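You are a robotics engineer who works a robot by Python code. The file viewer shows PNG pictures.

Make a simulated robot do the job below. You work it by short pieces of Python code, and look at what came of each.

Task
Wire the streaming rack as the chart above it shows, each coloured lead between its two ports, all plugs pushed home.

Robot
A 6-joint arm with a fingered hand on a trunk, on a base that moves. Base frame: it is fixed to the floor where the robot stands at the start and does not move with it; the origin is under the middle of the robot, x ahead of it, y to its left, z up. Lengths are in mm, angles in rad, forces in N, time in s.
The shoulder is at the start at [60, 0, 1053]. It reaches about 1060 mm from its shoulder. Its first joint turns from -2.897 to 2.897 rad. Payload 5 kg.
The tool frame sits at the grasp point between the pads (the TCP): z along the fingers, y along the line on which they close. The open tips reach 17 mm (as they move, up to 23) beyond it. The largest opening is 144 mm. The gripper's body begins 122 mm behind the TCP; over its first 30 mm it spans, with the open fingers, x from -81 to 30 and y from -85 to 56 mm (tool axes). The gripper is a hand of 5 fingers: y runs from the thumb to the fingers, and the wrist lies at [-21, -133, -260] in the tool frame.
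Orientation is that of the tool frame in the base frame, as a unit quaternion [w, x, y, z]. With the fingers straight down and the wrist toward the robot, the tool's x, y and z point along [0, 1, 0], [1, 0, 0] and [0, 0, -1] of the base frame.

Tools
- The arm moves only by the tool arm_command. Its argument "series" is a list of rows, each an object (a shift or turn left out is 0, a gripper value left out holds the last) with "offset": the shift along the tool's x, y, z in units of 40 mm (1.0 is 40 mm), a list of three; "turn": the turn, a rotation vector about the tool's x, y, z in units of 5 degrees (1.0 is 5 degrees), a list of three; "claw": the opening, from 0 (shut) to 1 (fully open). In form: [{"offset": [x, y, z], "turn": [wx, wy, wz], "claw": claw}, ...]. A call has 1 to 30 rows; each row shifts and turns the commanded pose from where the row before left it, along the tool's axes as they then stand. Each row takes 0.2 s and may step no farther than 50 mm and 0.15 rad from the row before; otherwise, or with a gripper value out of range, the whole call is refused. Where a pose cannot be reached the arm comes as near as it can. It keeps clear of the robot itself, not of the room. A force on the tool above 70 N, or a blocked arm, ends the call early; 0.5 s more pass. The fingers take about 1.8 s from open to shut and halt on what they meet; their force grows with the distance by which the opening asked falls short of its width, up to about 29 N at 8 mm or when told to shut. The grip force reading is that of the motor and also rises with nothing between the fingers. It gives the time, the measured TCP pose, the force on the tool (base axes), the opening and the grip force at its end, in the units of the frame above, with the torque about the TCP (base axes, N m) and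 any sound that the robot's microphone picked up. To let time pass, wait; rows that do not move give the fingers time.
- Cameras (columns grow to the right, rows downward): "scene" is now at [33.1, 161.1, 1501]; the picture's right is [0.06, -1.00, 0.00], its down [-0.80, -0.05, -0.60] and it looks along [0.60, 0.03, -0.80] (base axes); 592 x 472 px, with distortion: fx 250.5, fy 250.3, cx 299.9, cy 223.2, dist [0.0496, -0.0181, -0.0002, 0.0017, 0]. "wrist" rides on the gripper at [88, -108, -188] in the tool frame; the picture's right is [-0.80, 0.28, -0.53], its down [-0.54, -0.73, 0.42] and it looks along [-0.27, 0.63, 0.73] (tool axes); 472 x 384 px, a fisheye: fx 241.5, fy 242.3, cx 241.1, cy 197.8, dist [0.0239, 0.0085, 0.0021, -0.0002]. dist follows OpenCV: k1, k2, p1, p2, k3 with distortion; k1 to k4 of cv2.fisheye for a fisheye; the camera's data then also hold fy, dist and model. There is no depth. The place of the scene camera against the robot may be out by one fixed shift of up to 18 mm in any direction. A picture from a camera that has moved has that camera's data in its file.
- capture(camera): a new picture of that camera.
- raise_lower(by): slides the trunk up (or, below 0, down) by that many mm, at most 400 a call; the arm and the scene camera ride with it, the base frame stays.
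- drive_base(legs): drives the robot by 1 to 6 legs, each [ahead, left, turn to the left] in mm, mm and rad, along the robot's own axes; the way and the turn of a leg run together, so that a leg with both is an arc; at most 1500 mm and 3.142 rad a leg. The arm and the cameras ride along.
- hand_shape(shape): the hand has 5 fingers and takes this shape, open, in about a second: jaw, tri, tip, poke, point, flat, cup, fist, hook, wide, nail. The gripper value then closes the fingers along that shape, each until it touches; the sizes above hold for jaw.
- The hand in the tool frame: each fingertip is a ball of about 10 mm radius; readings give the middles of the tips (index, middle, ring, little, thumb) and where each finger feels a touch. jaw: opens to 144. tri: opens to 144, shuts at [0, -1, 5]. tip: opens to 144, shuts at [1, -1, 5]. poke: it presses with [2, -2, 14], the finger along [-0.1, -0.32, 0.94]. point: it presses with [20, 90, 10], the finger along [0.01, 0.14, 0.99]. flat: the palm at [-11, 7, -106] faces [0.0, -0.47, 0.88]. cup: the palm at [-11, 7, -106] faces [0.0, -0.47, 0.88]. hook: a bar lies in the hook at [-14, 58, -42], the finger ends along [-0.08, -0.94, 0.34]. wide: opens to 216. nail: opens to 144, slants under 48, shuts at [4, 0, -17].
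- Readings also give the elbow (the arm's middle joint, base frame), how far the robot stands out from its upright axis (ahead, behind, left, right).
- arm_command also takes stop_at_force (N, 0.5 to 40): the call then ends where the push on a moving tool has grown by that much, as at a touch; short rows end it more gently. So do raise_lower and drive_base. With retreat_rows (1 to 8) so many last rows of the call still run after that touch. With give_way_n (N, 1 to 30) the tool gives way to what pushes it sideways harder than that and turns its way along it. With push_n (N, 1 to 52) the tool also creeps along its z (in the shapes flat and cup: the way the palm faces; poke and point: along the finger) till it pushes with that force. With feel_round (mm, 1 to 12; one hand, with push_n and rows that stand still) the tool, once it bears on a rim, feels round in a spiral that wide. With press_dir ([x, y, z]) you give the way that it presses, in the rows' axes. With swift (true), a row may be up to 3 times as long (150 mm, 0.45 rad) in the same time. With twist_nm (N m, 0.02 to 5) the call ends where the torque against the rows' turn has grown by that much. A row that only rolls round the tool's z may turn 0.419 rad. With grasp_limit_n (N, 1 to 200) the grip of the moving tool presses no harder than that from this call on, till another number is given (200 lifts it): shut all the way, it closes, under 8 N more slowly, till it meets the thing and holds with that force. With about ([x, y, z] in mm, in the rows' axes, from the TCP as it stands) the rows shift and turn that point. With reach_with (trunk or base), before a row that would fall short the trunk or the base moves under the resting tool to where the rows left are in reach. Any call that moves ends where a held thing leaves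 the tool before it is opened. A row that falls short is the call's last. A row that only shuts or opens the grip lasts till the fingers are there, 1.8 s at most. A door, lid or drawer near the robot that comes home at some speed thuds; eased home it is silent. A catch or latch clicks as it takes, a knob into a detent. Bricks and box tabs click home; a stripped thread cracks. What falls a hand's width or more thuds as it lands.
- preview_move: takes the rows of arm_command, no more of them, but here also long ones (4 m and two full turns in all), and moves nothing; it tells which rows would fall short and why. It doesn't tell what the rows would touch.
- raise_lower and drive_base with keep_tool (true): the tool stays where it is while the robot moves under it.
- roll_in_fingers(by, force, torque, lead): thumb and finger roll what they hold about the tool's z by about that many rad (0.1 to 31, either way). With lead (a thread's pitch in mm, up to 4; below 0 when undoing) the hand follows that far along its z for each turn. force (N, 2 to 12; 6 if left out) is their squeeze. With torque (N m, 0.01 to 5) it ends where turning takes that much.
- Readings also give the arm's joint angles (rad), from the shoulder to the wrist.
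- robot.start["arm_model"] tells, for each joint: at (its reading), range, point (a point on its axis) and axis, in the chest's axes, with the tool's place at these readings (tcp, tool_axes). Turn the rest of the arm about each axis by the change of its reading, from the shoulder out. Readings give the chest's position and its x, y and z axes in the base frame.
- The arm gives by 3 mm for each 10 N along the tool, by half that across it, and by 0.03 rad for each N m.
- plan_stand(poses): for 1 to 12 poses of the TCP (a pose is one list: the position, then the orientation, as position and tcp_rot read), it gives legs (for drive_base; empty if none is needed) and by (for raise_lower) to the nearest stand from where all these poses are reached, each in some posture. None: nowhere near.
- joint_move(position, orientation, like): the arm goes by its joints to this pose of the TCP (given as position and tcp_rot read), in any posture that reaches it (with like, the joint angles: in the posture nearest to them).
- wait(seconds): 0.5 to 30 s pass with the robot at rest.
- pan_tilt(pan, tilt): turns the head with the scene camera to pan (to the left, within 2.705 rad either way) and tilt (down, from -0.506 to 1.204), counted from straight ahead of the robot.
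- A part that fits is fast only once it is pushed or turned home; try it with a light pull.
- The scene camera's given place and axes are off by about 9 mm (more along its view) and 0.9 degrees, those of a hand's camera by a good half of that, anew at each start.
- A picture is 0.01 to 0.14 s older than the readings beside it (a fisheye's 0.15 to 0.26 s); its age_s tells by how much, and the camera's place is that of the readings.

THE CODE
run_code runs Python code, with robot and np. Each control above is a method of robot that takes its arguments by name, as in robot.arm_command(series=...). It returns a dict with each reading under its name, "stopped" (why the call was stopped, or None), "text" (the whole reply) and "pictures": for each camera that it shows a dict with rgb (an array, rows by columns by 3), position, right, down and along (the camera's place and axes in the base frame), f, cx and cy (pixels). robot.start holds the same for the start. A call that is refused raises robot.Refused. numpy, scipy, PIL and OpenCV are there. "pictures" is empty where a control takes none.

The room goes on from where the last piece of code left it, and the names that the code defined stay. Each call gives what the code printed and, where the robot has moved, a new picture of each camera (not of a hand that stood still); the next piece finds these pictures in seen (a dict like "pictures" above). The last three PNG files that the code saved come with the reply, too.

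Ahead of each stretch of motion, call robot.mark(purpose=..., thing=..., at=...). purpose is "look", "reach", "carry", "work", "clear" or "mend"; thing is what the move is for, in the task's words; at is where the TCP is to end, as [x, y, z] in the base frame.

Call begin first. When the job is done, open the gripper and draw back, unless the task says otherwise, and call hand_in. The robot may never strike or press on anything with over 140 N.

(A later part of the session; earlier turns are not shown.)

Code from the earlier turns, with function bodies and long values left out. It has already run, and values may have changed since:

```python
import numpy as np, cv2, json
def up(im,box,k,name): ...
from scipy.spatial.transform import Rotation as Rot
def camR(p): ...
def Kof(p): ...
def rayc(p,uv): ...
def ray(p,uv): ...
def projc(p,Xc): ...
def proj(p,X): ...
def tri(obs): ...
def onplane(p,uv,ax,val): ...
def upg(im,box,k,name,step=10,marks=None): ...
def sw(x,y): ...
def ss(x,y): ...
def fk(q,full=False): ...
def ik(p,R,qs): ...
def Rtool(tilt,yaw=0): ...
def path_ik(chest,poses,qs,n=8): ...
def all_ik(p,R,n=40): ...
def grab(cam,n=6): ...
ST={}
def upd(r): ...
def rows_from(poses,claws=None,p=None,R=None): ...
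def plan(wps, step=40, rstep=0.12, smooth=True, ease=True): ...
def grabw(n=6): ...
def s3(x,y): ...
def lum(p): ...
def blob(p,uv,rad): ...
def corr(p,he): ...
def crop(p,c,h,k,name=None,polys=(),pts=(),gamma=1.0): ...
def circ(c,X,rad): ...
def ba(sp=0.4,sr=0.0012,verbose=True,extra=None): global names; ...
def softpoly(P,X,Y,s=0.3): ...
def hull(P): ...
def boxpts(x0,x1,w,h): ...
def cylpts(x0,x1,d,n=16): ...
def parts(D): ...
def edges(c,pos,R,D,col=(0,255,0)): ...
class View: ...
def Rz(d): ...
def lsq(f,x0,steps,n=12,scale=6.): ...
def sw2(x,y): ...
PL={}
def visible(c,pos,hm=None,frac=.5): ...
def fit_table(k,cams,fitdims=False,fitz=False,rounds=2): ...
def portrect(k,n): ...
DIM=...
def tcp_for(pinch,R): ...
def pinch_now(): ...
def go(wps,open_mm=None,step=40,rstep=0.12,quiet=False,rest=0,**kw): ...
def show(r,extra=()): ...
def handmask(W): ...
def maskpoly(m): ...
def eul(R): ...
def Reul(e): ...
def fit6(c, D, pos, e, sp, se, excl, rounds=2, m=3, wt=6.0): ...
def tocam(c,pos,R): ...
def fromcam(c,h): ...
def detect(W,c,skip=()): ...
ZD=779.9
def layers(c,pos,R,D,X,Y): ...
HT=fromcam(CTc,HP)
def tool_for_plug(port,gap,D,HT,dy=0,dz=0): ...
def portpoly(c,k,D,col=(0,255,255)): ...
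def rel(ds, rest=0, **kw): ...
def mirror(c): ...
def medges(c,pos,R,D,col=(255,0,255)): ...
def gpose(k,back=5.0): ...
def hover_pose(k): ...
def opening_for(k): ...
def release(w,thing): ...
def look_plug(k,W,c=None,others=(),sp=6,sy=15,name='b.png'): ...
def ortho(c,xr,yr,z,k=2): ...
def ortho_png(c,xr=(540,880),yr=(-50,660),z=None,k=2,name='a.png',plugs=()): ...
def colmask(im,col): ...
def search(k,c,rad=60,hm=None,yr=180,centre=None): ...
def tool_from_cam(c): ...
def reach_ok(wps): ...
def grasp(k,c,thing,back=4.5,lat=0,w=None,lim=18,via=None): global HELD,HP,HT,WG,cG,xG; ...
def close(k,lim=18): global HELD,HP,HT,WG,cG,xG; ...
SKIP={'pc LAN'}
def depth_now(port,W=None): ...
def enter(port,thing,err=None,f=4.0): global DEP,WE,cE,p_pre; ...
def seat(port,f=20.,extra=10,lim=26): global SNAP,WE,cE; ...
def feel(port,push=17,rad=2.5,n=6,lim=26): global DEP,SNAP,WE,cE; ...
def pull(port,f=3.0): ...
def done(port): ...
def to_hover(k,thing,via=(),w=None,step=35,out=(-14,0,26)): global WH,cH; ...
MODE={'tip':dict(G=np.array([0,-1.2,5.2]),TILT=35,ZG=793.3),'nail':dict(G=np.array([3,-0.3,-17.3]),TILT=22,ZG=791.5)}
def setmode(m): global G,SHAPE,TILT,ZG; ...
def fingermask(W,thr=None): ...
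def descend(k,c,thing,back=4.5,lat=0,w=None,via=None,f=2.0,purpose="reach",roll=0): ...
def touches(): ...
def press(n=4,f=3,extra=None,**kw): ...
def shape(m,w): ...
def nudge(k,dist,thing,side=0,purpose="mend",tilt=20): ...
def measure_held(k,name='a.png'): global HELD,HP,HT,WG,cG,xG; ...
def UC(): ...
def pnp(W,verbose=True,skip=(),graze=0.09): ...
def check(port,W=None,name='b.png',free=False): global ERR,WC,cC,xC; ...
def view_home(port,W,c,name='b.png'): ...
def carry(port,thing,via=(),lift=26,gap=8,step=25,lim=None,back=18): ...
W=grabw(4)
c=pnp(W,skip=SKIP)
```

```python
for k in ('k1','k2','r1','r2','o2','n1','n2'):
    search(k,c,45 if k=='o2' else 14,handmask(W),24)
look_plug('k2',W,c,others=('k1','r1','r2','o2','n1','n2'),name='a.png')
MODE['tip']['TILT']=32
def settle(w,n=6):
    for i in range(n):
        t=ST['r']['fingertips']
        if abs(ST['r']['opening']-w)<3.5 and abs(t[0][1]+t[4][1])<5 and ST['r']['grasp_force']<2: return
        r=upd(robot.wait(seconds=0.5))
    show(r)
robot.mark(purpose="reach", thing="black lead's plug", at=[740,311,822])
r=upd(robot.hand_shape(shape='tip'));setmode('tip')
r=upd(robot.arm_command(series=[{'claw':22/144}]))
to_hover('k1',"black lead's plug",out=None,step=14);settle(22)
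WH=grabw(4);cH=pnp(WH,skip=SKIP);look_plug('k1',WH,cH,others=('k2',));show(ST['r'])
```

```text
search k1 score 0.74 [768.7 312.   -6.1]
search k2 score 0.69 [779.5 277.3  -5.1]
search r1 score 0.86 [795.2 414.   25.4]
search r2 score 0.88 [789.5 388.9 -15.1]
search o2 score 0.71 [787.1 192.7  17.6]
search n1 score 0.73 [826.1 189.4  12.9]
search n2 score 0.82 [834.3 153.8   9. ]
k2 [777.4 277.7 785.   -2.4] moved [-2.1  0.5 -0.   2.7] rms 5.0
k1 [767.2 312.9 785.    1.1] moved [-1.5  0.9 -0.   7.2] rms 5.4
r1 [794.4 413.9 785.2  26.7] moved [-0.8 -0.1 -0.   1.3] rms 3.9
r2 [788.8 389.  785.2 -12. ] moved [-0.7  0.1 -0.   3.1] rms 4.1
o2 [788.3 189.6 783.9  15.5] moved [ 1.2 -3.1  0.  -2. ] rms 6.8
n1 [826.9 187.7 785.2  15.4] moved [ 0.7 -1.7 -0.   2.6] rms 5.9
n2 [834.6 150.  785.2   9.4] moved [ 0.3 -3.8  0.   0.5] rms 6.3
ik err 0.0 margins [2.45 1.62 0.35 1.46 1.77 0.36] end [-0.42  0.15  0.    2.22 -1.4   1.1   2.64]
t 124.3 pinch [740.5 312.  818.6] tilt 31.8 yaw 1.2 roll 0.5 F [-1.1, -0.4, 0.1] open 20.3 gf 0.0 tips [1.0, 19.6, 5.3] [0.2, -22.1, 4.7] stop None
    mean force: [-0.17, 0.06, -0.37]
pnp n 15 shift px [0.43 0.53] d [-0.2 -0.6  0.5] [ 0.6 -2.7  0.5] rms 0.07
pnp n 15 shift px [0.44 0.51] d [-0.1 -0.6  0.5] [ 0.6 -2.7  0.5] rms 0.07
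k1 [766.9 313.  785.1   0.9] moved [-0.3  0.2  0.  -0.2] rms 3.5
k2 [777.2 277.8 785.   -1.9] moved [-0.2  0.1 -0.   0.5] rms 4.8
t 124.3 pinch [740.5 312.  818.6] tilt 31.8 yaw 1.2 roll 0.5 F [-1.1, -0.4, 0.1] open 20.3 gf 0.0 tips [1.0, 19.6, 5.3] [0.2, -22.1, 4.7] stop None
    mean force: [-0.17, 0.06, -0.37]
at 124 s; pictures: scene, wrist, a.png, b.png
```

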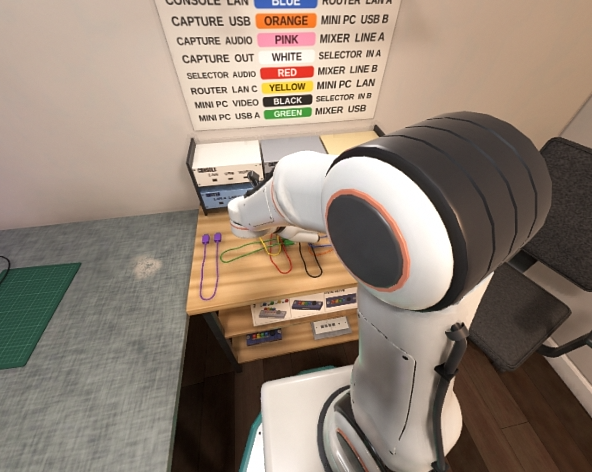

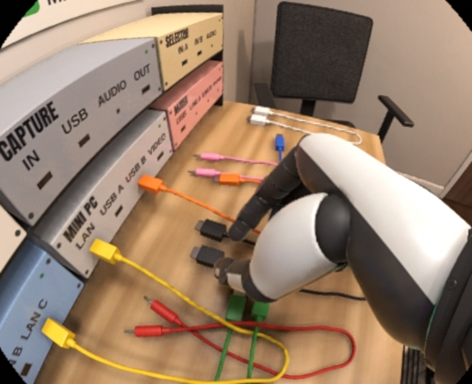

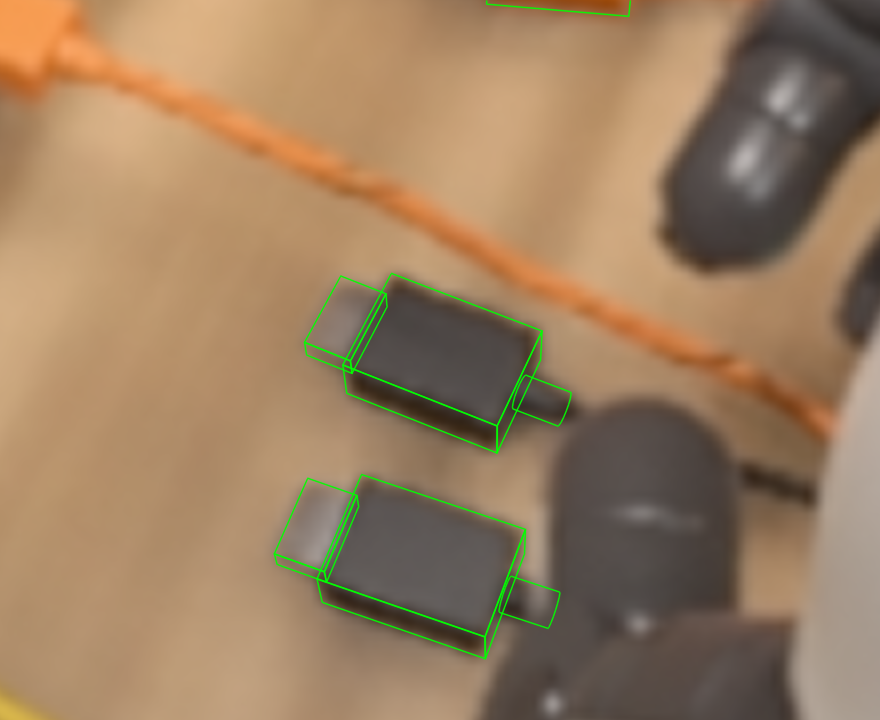

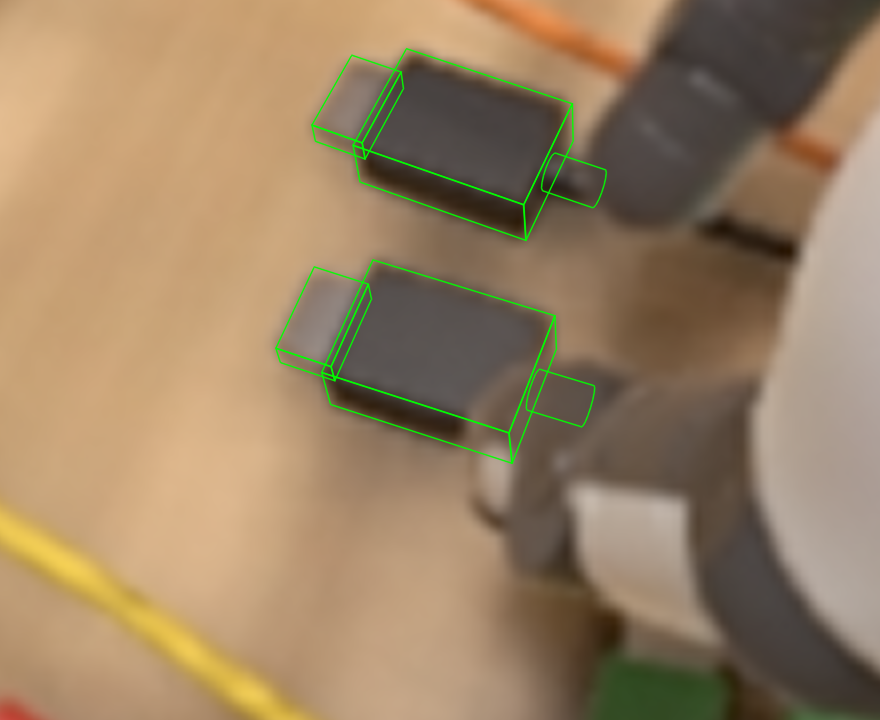

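```python
r=descend('k1',cH,"black lead's plug",back=5.5,lat=1.0,f=2.5);touches()
W=grabw(3);c=pnp(W,skip=SKIP);crop(W,(230,250),(45,45),8,'a.png',gamma=.55,polys=edges(c,PL['k1']['pos'],Rz(PL['k1']['yaw']),DIM['hdmi']));
```

```text
ik err 0.0 margins [2.46 1.71 0.4  1.43 1.8  0.31] end [-0.4   0.24  0.    2.17 -1.43  1.06  2.7 ]
t 126.8 pinch [761.  314.8 794.6] tilt 32.0 yaw 0.7 roll 0.2 F [-0.5, 0.7, 0.1] open 22.5 gf 0.1 tips [0.4, 20.1, 4.8] [0.2, -21.8, 4.1] stop stopped in row 8: the force on the tool changed by as much as was asked; the commanded pose now lies on the row's line, as far along as the tool got
    touch: [-, -, -, -, [-9.5, -25.5, 17.5]]
    stopped in row 8: the force on the tool changed by as much as was asked; the commanded pose now lies on the row's line, as far along as the tool got
aim [761.4 313.9 793.3]
   thumb [759.2 339.  779. ]
pnp n 13 shift px [1.65 1.29] d [-1.6 -0.8 -0.7] [ 0.9 -1.4  2.2] rms 0.07
at 127 s; pictures: scene, wrist, a.png
```

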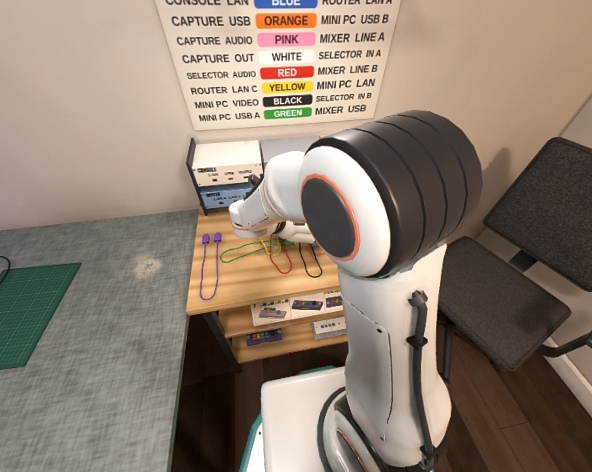

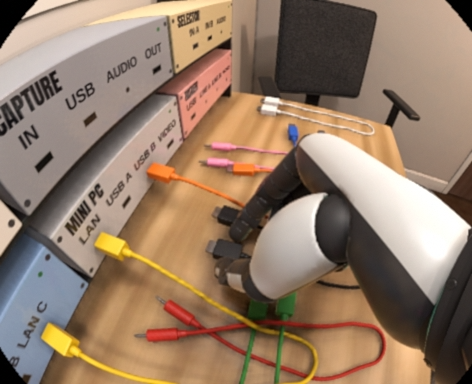

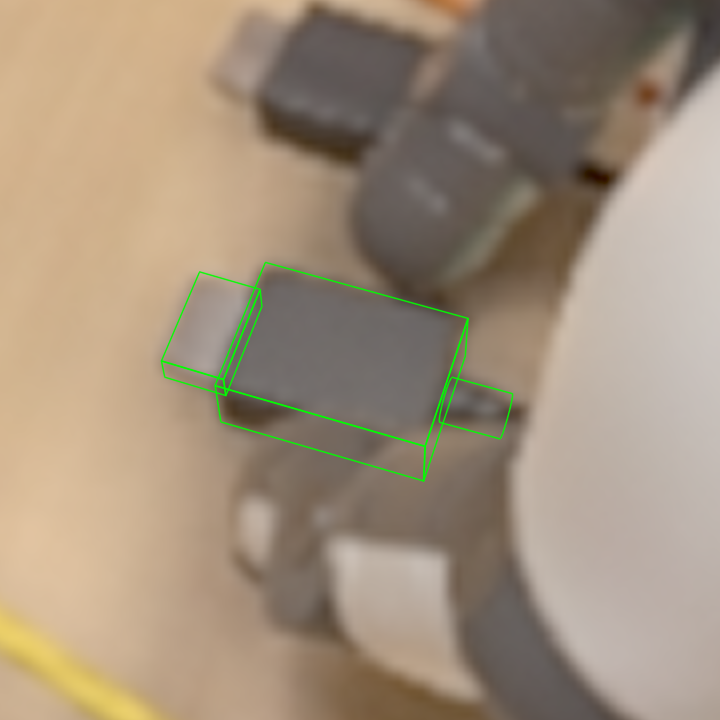

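```python
r=press(6,f=4,extra={'claw':0.0},grasp_limit_n=6);touches()
measure_held('k1')
```

```text
t 128.9 pinch [760.9 314.8 794.4] tilt 32.3 yaw 0.7 roll 0.2 F [-1.0, 0.5, 3.5] open 12.1 gf 5.9 tips [0.4, 18.5, 6.2] [0.0, -17.8, 5.0] stop None
    mean force: [-0.94, 0.47, 4.17]
    torque: [0.02, 0.0, -0.03]
    touch: [[-0.3, 10.8, 7.8], -, -, -, [-1.9, -10.6, 8.2]]
   index [762.1 302.8 792.1]
   thumb [760.7 324.2 790.8]
pnp n 14 shift px [ 0.96 -0.27] d [-0.7  0.4 -0.2] [ 0.3 -0.8 -0.7] rms 0.06
held [767.1 311.9 785.1   1.9   0.   -0. ] rms 5.2 in tool [-0.6  1.2 15.9] yaw vs hand 1.2
at 129 s; pictures: scene, wrist, a.png
```

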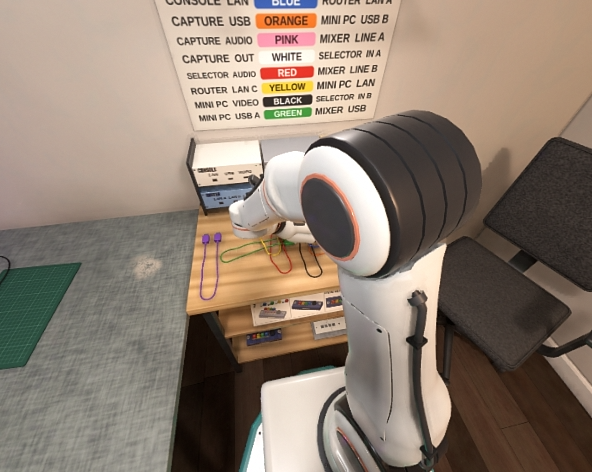

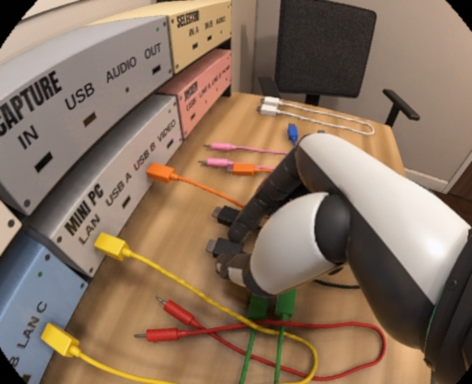

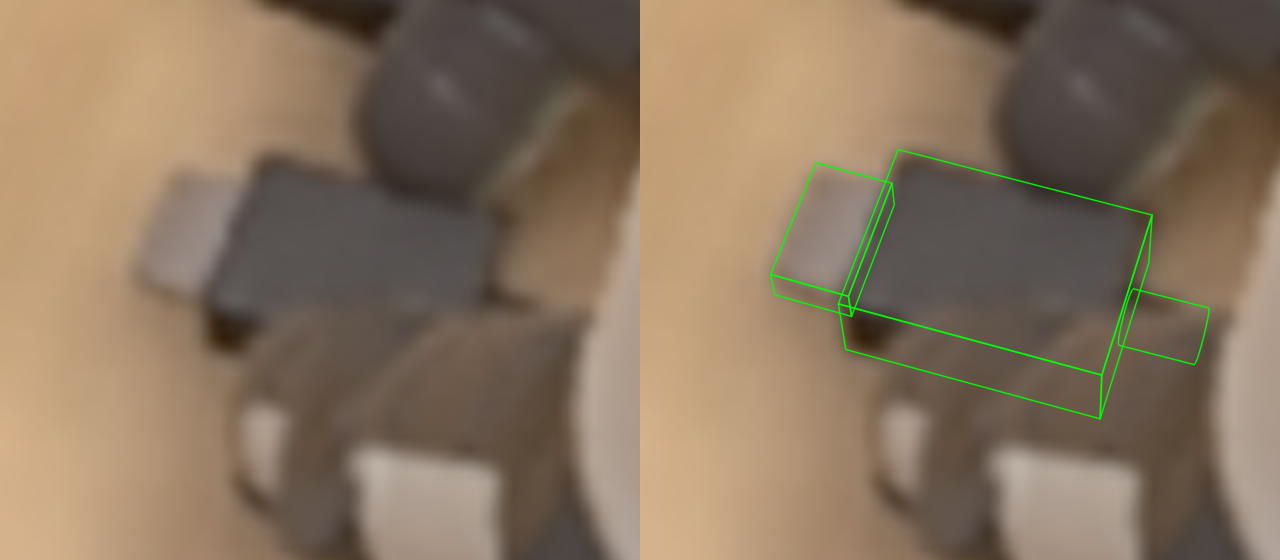

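```python
p,R=tool_for_plug('pc VID',8,DIM['hdmi'],HT)
carry('pc VID',"black plug to MINI PC VIDEO",via=[(p+[-52,45,22],R),(p+[-34,6,14],R)],lift=32,step=20,lim=10)
```

```text
ik err 0.0 margins [2.46 1.62 0.41 1.46 1.76 0.37] end [-0.17  0.27  0.    1.98 -1.38  0.98  2.45]
t 132.0 pinch [838.8 225.9 841.2] tilt 32.2 yaw 0.2 roll -0.4 F [-0.4, -0.1, -0.8] open 12.1 gf 10.1 tips [0.4, 18.5, 6.2] [0.3, -17.0, 3.6] stop None
    mean force: [0.5, 0.15, -0.1]
    touch: [[-0.6, 10.7, 7.2], -, -, -, [-1.6, -9.9, 8.8]]
pnp n 11 shift px [ 0.89 -0.24] d [-0.4  0.2 -0.1] [-0.4 -1.6  0.5] rms 0.21
nose rigid [-5.6  0.3 -1.8] [ 0.3 -0.1  0.5]  refit [-5.6  0.4 -1.8] [ 0.3 -0.1  0.5] rms 5.1
at 132 s; pictures: scene, wrist, b.png
```

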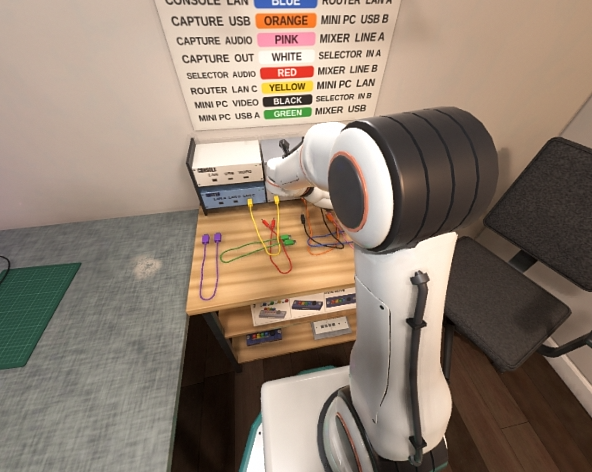

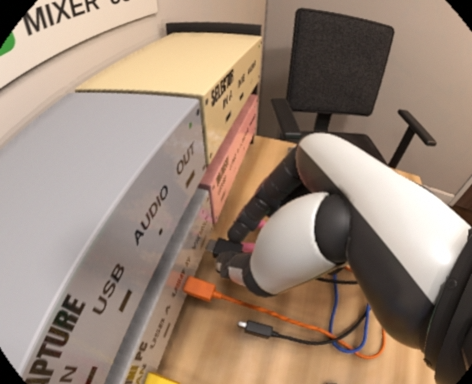

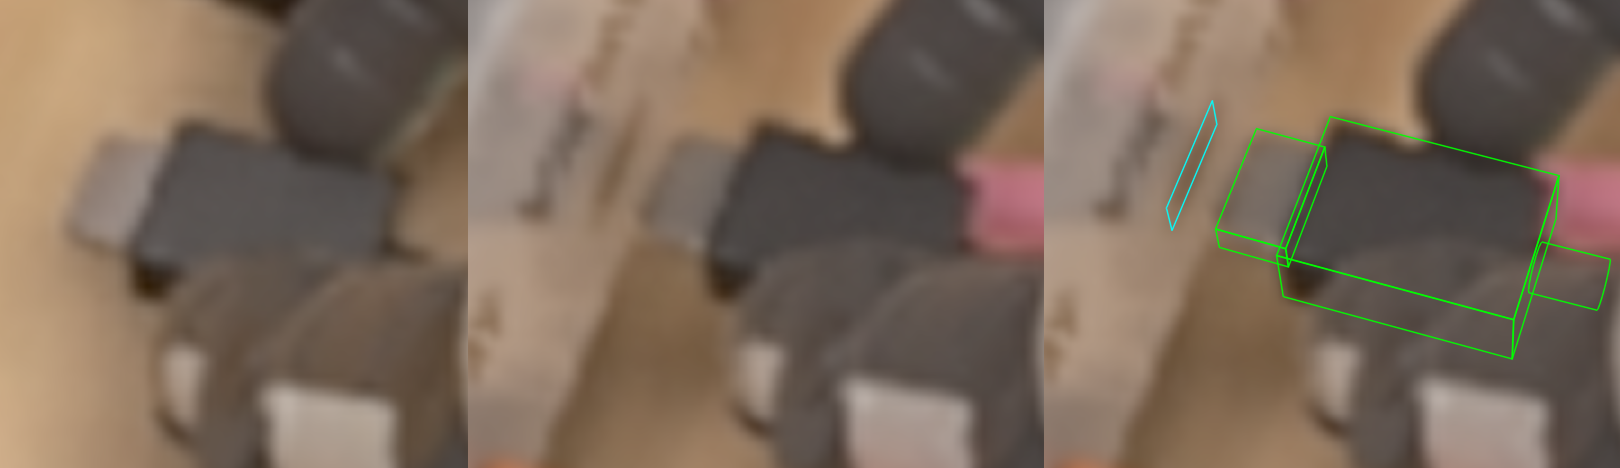

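```python
d=enter('pc VID',"black plug into MINI PC VIDEO",err=np.array([-5.6,0.7,-1.8]),f=3.0)
W_a=WE
feel('pc VID',push=15,lim=20)
crop(W_a,UC(),(32,28),8,'a.png',gamma=.7);
```

```text
t 133.9 pinch [843.7 225.5 840.9] tilt 32.2 yaw 0.1 roll -0.3 F [-0.6, 0.1, 0.6] open 12.1 gf 9.6 tips [0.4, 18.5, 6.2] [0.4, -17.4, 4.2] stop stopped in row 5: the force on the tool changed by as much as was asked; the commanded pose now lies on the row's line, as far along as the tool got
    touch: [[-0.6, 11.1, 8.5], -, -, -, [-1.8, -9.4, 7.8]]
    stopped in row 5: the force on the tool changed by as much as was asked; the commanded pose now lies on the row's line, as far along as the tool got
nose [-0.6 -1.3 -0.6] by readings -0.7
t 135.5 pinch [846.3 224.3 841.4] tilt 32.2 yaw 0.2 roll -0.4 F [-0.6, 0.7, 0.2] open 0.2 gf 9.4 tips [2.3, 11.1, 6.7] [0.6, -9.0, 3.6] stop stopped in row 6: the held thing left the tool; the commanded pose is now the measured one
    mean force: [-3.93, 0.07, 0.86]
    the tool went since the first touch: [0.5, 0.2, -1.1]
    stopped in row 6: the held thing left the tool; the commanded pose is now the measured one
nose [ 0.5 -0.6 -0.9] snap False
at 136 s; pictures: scene, wrist, b.png, a.png
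```

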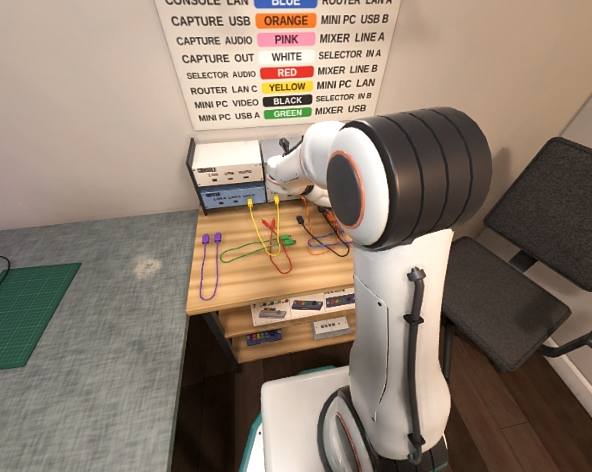

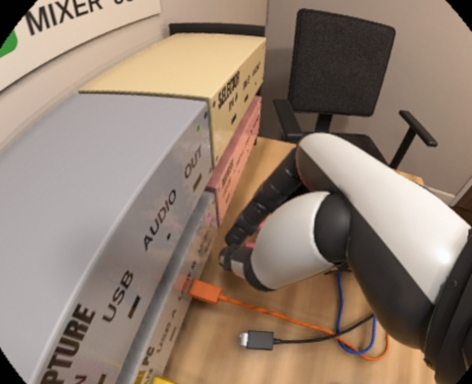

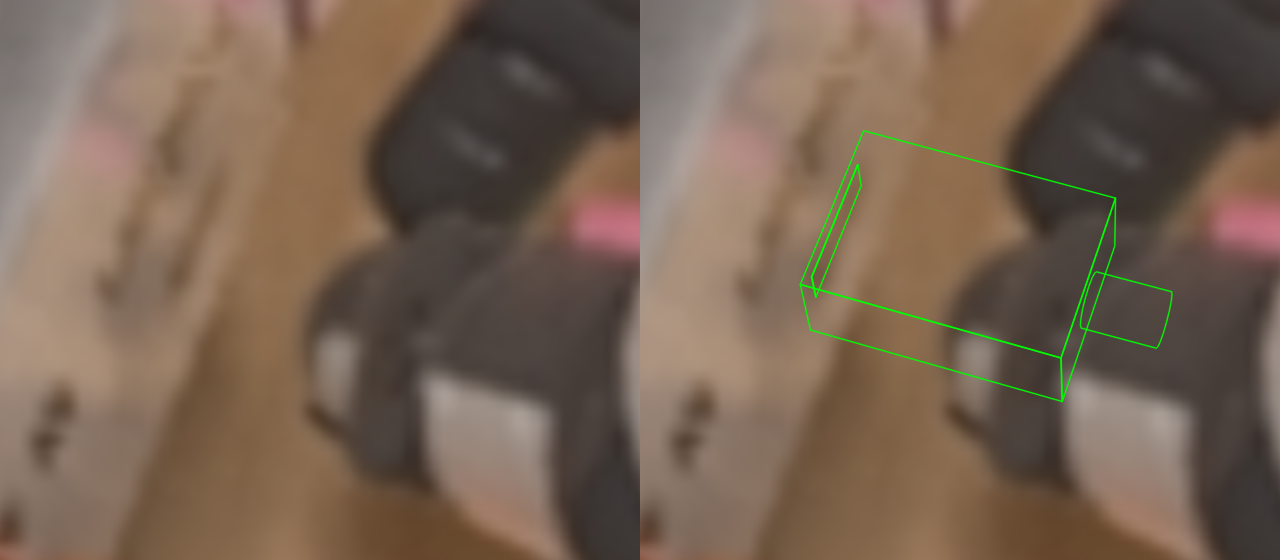

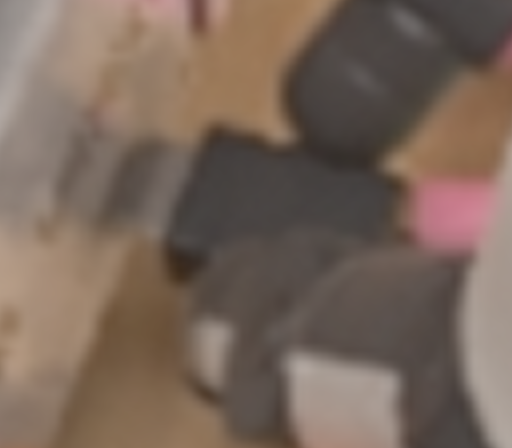

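```python
robot.mark(purpose="mend", thing="black lead's dropped plug", at=[745,225,875])
go([(ST['p']+[-14,0,22],ST['R'].copy()),(np.array([745,225,875.]),Rtool(32,0))],step=30,rest=3,open_mm=4)
W=grabw(4);c=pnp(W,skip=SKIP);S=grab('scene',4)
ortho_png(c,plugs=list(PL));crop(W,(220,260),(150,120),4.5,'b.png',gamma=.8);
```

```text
t 137.2 pinch [747.  228.2 871.5] tilt 31.8 yaw 0.3 roll 0.2 F [-0.5, 0.1, 0.3] open 2.4 gf 0.1 tips [1.4, 11.5, 5.8] [0.0, -13.6, 4.2] stop None
    mean force: [-0.12, 0.3, -0.22]
pnp n 13 shift px [0.32 1.55] d [-0.2 -1.  -0.3] [ 2.2 -0.5  0.8] rms 0.07
at 137 s; pictures: scene, wrist, a.png, b.png
```

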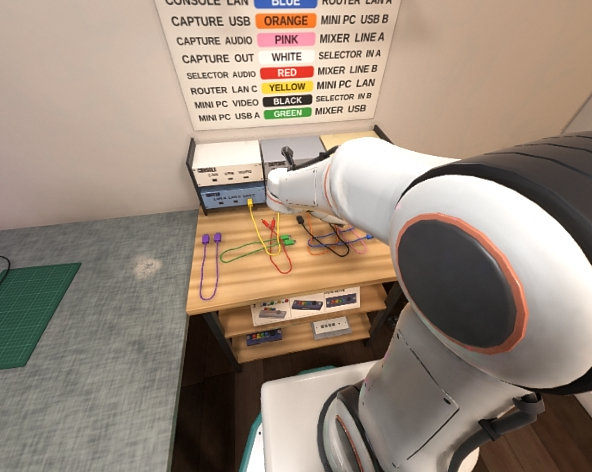

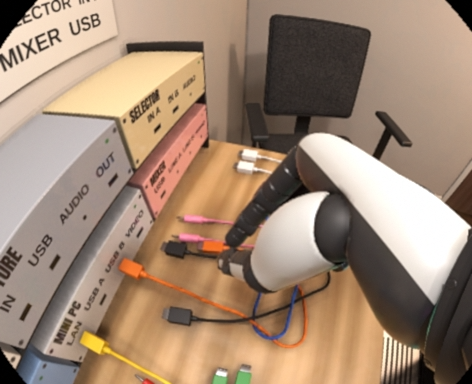

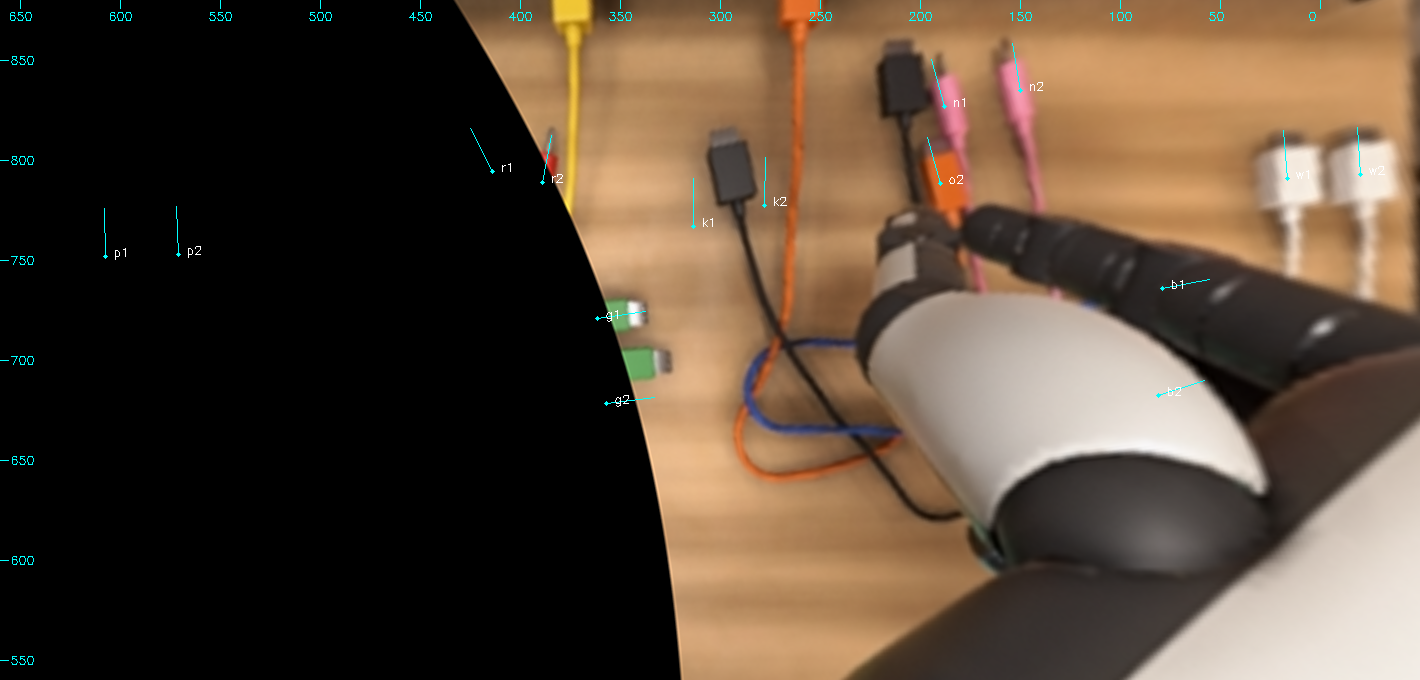

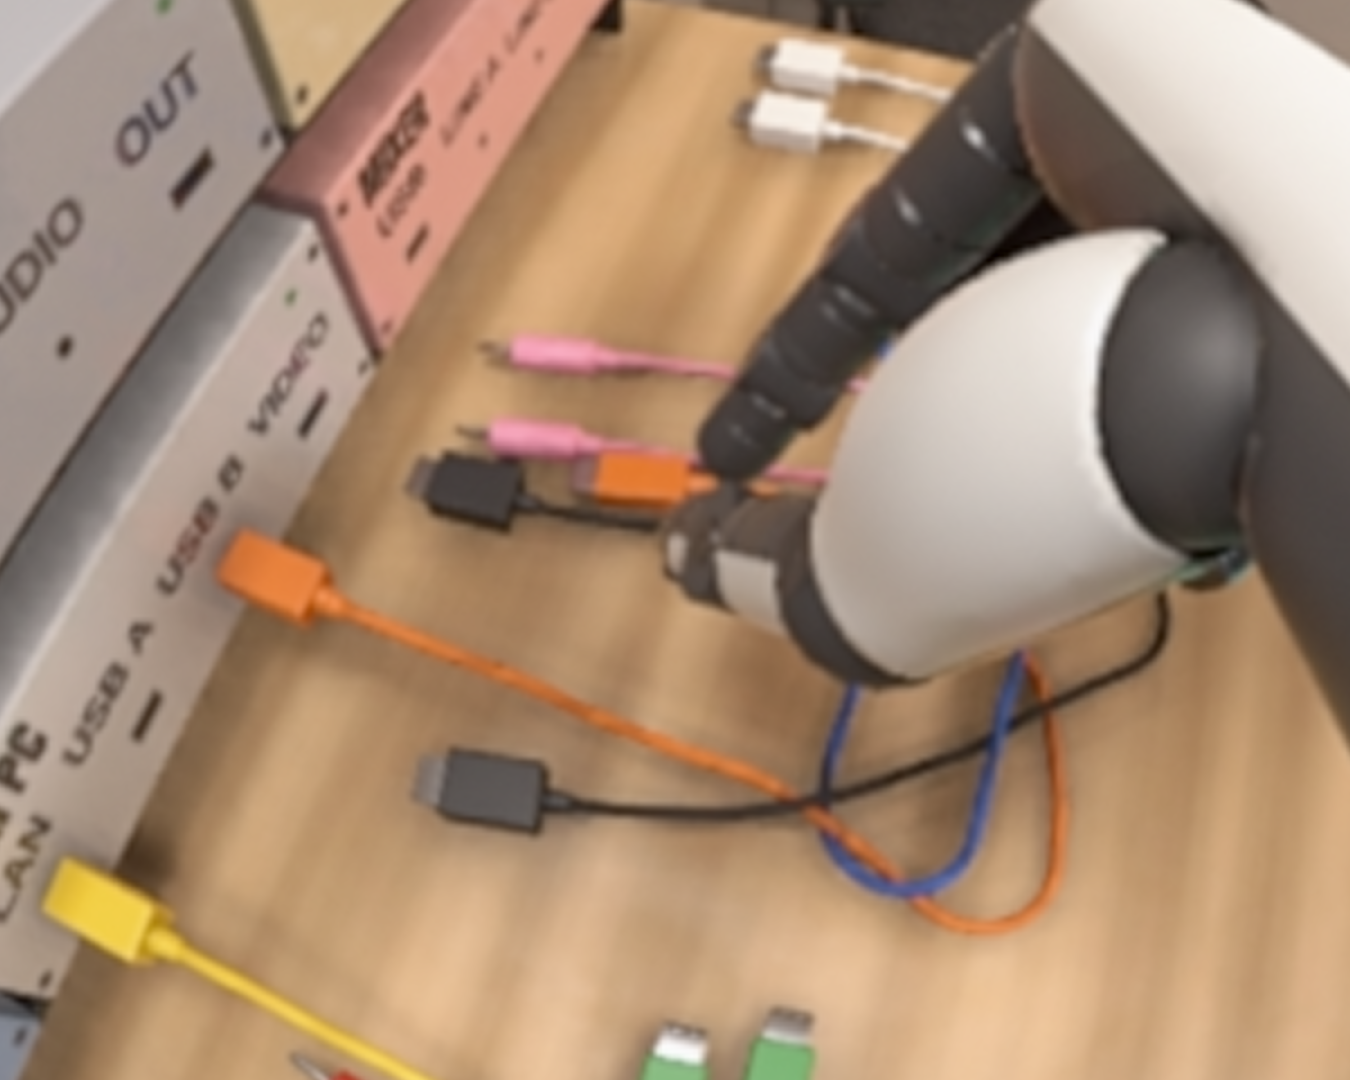

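```python
PL['k1'].update(pos=np.array([838,209,ZD+5.]),yaw=5);PL['k2'].update(pos=np.array([793,293,ZD+5.]),yaw=12)
look_plug('k1',W,c,others=('k2','n1','n2','o2'),name='a.png')
def brush(start,end,yaw,thing,purpose="mend",tilt=25,roll=0,f=2.0,via=(),up=16,step=8,top=20):
    R=Rtool(tilt,yaw)
    if roll: R=Rot.from_rotvec(Rz(yaw)[:,0]*np.radians(roll)).as_matrix()@R
    s=np.r_[start,793.];e=np.r_[end,793.]
    robot.mark(purpose=purpose, thing=thing, at=tcp_for(e,R).round().tolist())
    wps=list(via)+[(tcp_for(s+[0,0,top],R),R)]
    if not reach_ok(wps+[(tcp_for(s,R),R),(tcp_for(e,R),R)]): raise Exception('reach')
    go(wps,step=25,rest=1,quiet=True)
    r=go([(tcp_for(s-[0,0,2],R),R)],step=4,stop_at_force=1.5);touches()
    d=e-s;n=int(np.ceil(np.linalg.norm(d)/step))
    r=upd(robot.arm_command(series=[{'offset':(ST['R'].T@d/n/40).tolist()}]*n,push_n=f,press_dir=(ST['R'].T@[0,0,-1.]).tolist()));show(r)
    if up: go([(ST['p']+[0,0,up],ST['R'].copy())],step=16,quiet=True,rest=2)
brush((831,166),(826,112),8,"pink plug, brushed aside")
W=grabw(3);c=pnp(W,skip=SKIP);crop(W,(230,270),(90,80),5,'b.png',gamma=.8);
```

```text
k1 [836.9 209.6 785.    4.9] moved [-1.1  0.6  0.1 -0.1] rms 5.2
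k2 [793.3 294.3 785.   11.9] moved [ 0.3  1.3  0.1 -0.1] rms 5.8
n1 [826.7 185.3 785.2  14.4] moved [-0.2 -2.4  0.  -1. ] rms 5.3
n2 [834.4 151.9 785.2  13.8] moved [-0.1  1.9 -0.   4.4] rms 5.7
o2 [788.6 188.5 783.9  14.6] moved [ 0.3 -1.1  0.  -1. ] rms 6.0
ik err 0.0 margins [2.7  1.53 0.37 1.5  1.9  0.61] end [ 0.11  0.31  0.    2.02 -1.36  0.66  2.27]
t 140.5 pinch [832.5 164.3 805. ] tilt 25.2 yaw 7.6 roll -0.2 F [0.1, 0.1, -0.6] open 2.4 gf 0.0 tips [1.4, 11.5, 5.8] [0.0, -13.6, 4.2] stop stopped in row 5: the force on the tool changed by as much as was asked; the commanded pose now lies on the row's line, as far along as the tool got
    stopped in row 5: the force on the tool changed by as much as was asked; the commanded pose now lies on the row's line, as far along as the tool got
t 142.3 pinch [826.4 110.1 801.7] tilt 24.9 yaw 8.0 roll -0.2 F [0.3, 0.4, 1.4] open 2.7 gf 0.0 tips [1.4, 11.5, 5.8] [1.2, -13.6, 4.1] stop None
    touch: [-, -, -, -, [-4.2, -13.2, 14.6]]
pnp n 5 shift px [0.5  1.81] d [ 0.4 -1.5 -0.6] [-0.1 -2.   2.7] rms 0.1
at 143 s; pictures: scene, wrist, a.png, b.png
```

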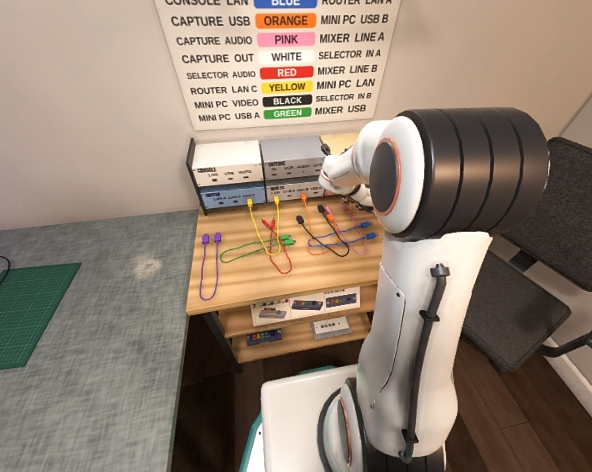

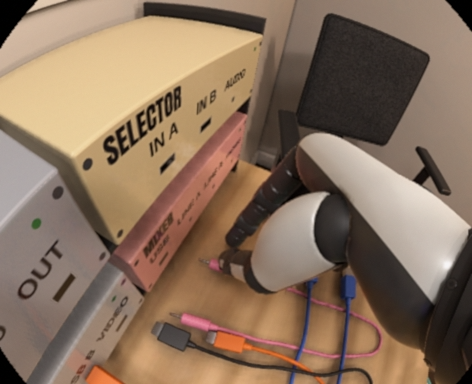

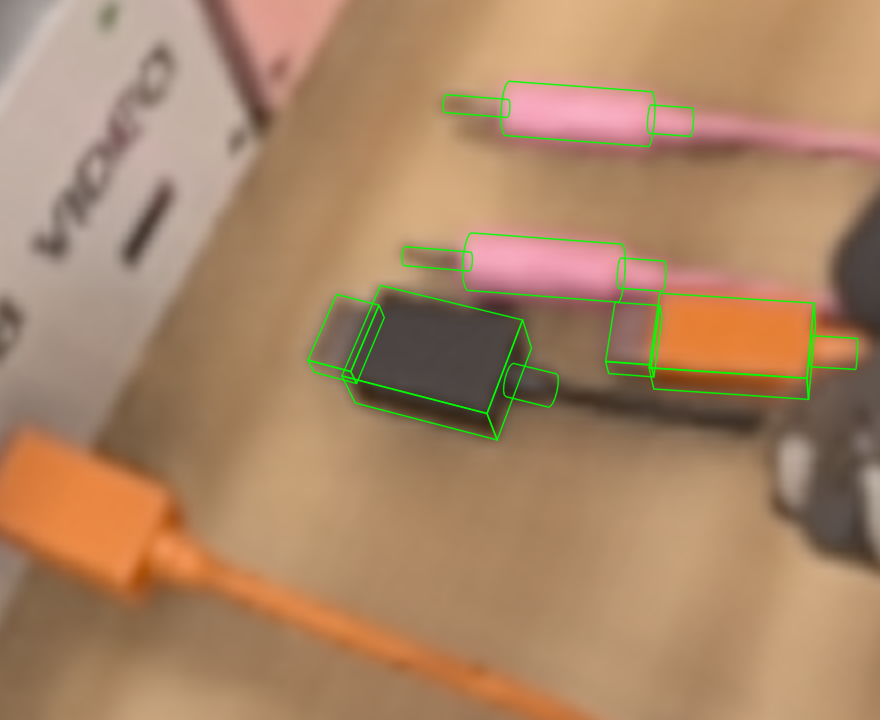

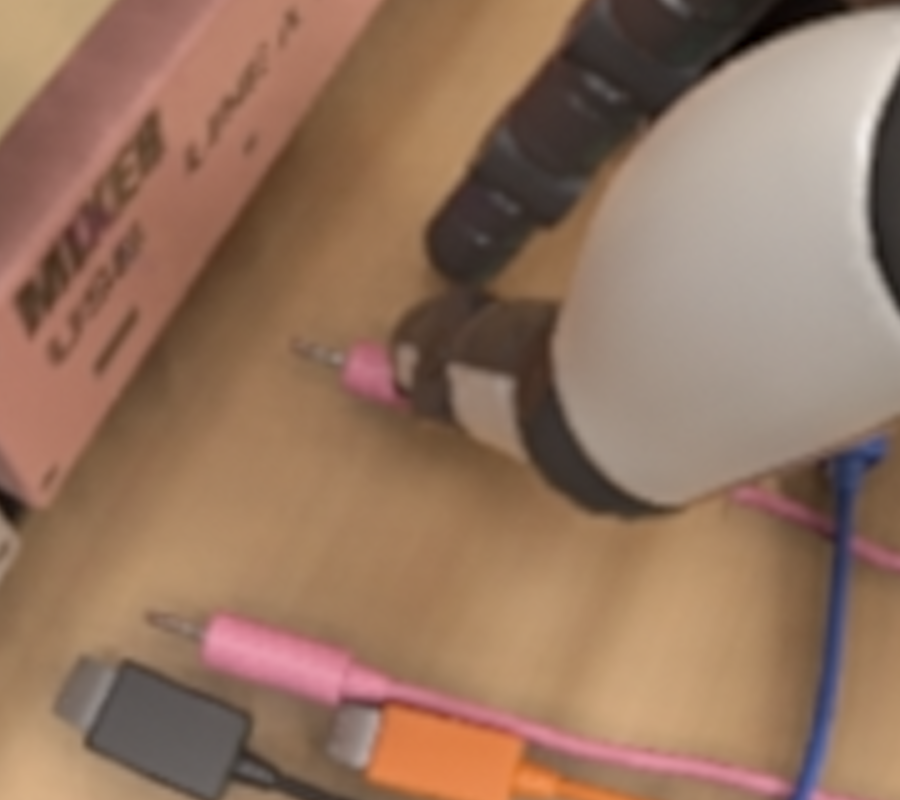

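```python
brush((828,202),(832,171),10,"pink plug, rolled off the black one",up=0,step=6,top=17)
p,R=hover_pose('k1');go([(ST['p']+[-4,2,14],ST['R'].copy()),(p+[0,0,2],R)],open_mm=None,step=16,rest=3)
WH=grabw(4);cH=pnp(WH,skip=SKIP)
PL['n2']['pos'][1]=120;PL['n1']['pos'][1]=172
for k in ('n1','n2'): search(k,cH,20,handmask(WH),24)
look_plug('k1',WH,cH,others=('n1','n2'))
```

```text
ik err 0.0 margins [2.8  1.73 0.54 1.5  2.1  0.7 ] end [-0.    0.31  0.    2.02 -1.36  0.72  2.3 ]
t 145.9 pinch [829.3 201.5 806.5] tilt 25.1 yaw 10.1 roll -0.1 F [-0.1, -0.3, -0.5] open 2.4 gf 0.0 tips [1.4, 11.5, 5.8] [0.3, -13.2, 3.7] stop stopped in row 4: the force on the tool changed by as much as was asked; the commanded pose now lies on the row's line, as far along as the tool got
    stopped in row 4: the force on the tool changed by as much as was asked; the commanded pose now lies on the row's line, as far along as the tool got
t 147.6 pinch [833.7 170.7 804.7] tilt 25.1 yaw 10.1 roll -0.3 F [0.0, 0.0, 0.4] open 4.0 gf 0.2 tips [1.4, 11.5, 5.8] [0.3, -13.2, 3.7] stop None
t 149.5 pinch [811.4 208.  818.9] tilt 31.8 yaw 5.1 roll 0.1 F [-0.8, 0.0, 0.4] open 4.0 gf 0.0 tips [1.4, 11.5, 5.8] [0.3, -13.2, 3.7] stop None
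    mean force: [-0.4, 0.08, -0.09]
pnp n 12 shift px [1.28 0.91] d [-0.9 -0.8  0.6] [-0.  -2.2  0.1] rms 0.16
search n1 score 0.33 [827.7 182.   14.4]
search n2 score 0.50 [830.4 120.    9.8]
k1 [837.2 208.  785.1   8.2] moved [ 0.3 -1.7  0.   3.3] rms 3.5
n1 [827.3 183.6 785.2   5.9] moved [-0.3  1.6  0.  -8.5] rms 4.3
n2 [830.  119.7 785.2  11.1] moved [-0.5 -0.3  0.   1.3] rms 5.8
at 150 s; pictures: scene, wrist, b.png
```

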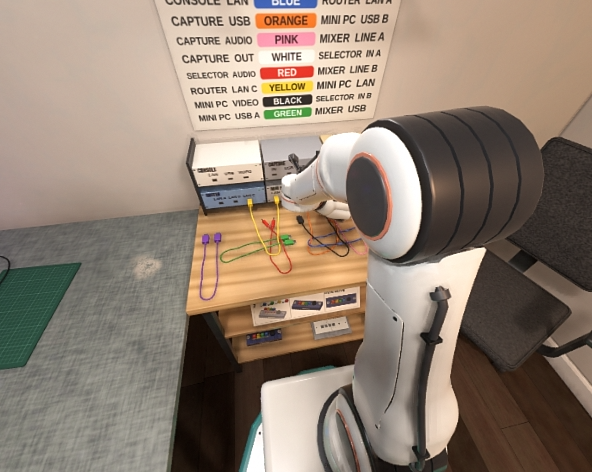

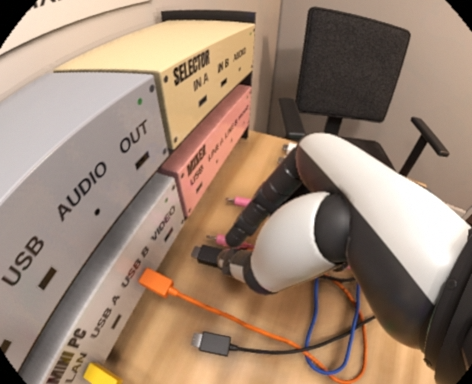

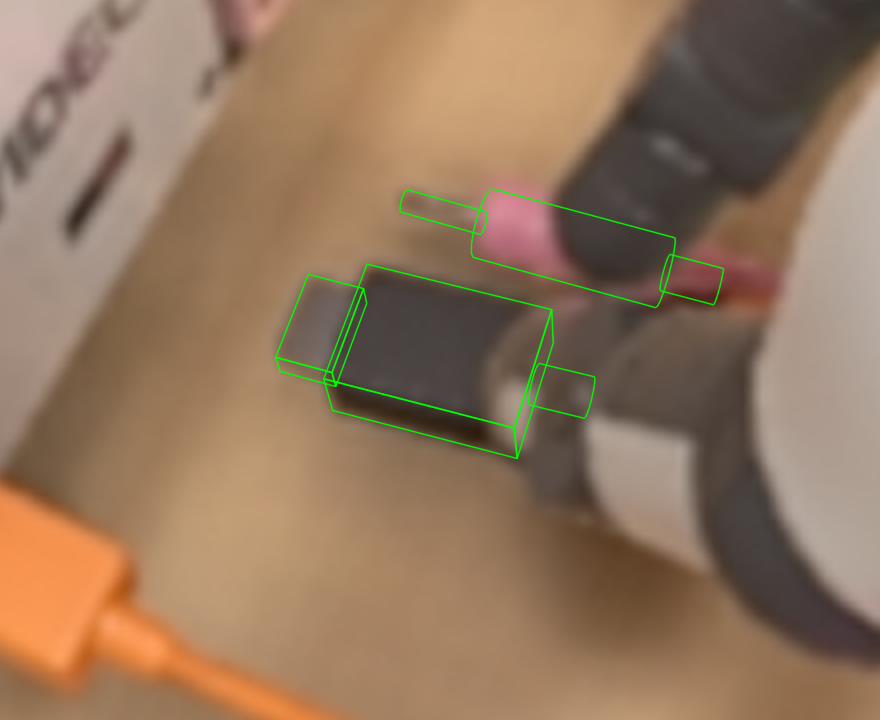

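```python
ST['p'],ST['R']=tool_from_cam(cH)
brush((838,179.6),(835,196),7,"black plug, pushed off the pink one",up=0,step=4,top=19,f=1.5)
PL['k1']['pos']+=[-1,13,0]
p,R=hover_pose('k1');go([(ST['p']+[-2,-2,17],ST['R'].copy()),(p+[0,0,2],R)],open_mm=22,step=16,rest=3)
WH=grabw(4);cH=pnp(WH,skip=SKIP)
search('k1',cH,14,handmask(WH),24);look_plug('k1',WH,cH,others=('n1',))
```

```text
ik err 0.0 margins [2.79 1.72 0.51 1.48 2.04 0.61] end [-0.07  0.33  0.    1.99 -1.34  0.82  2.31]
t 152.5 pinch [836.6 182.7 799. ] tilt 24.9 yaw 6.8 roll -0.0 F [-0.6, 0.4, -0.4] open 2.4 gf 0.1 tips [1.4, 11.5, 5.8] [0.1, -13.5, 4.6] stop stopped in row 6: the force on the tool changed by as much as was asked; the commanded pose now lies on the row's line, as far along as the tool got
    touch: [-, -, -, -, [-4.0, -7.8, 12.6]]
    stopped in row 6: the force on the tool changed by as much as was asked; the commanded pose now lies on the row's line, as far along as the tool got
   thumb [835.3 189.1 790.6]
t 154.0 pinch [832.4 196.9 797.1] tilt 24.9 yaw 6.8 roll 0.1 F [0.2, -1.4, 0.4] open 5.8 gf 0.1 tips [1.3, 12.5, 4.9] [0.1, -13.4, 4.2] stop None
    touch: [[-1.9, 7.1, 10.7], -, -, -, -]
t 155.7 pinch [812.4 217.9 817.2] tilt 32.1 yaw 8.2 roll -0.0 F [0.7, 0.7, -0.7] open 21.4 gf 0.1 tips [0.6, 20.1, 6.6] [0.2, -21.9, 4.9] stop None
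    mean force: [-0.29, 0.0, -0.3]
pnp n 12 shift px [ 0.53 -0.51] d [-0.2  0.2  0.3] [-1.3 -2.4  1.9] rms 0.1
search k1 score 0.50 [838.2 234.   32.2]
k1 [839.  233.6 785.   20.6] moved [  0.8  -0.4  -0.  -11.6] rms 10.0
n1 [827.7 183.3 785.2  12.6] moved [ 0.4 -0.2  0.   6.7] rms 3.7
at 156 s; pictures: scene, wrist, b.png
```

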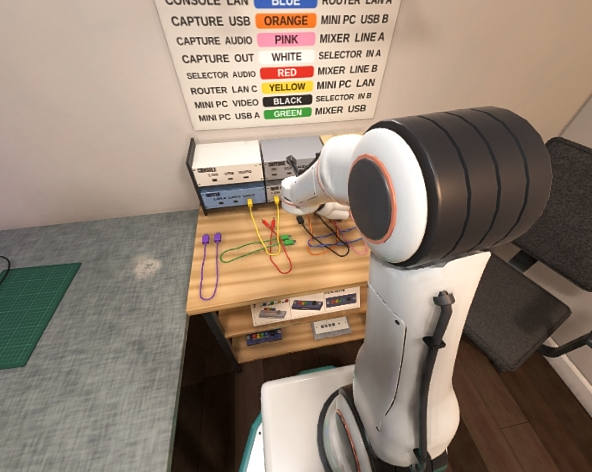

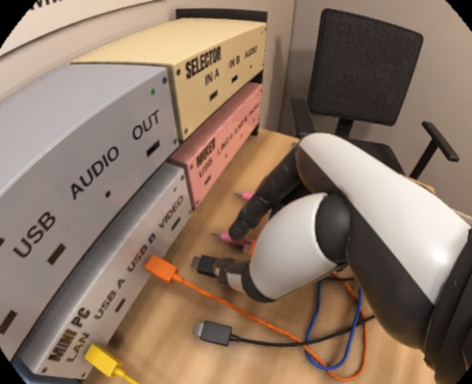

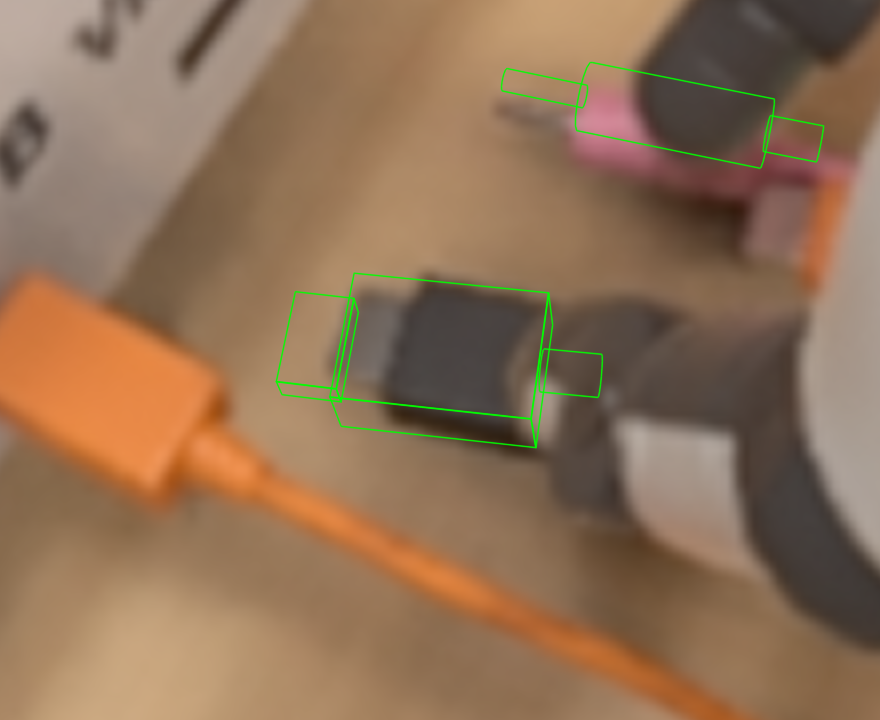

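```python
PL['k1'].update(pos=np.array([831,232.5,ZD+5.15]),yaw=14);PL['n1']['pos'][1]=189
look_plug('k1',WH,cH,others=('n1',))
```

```text
k1 [831.5 231.7 785.1  12. ] moved [ 0.5 -0.8  0.  -2. ] rms 3.3
n1 [825.7 189.4 785.2  10.4] moved [-2.   0.4 -0.  -2.2] rms 4.0
at 156 s; pictures: b.png
```

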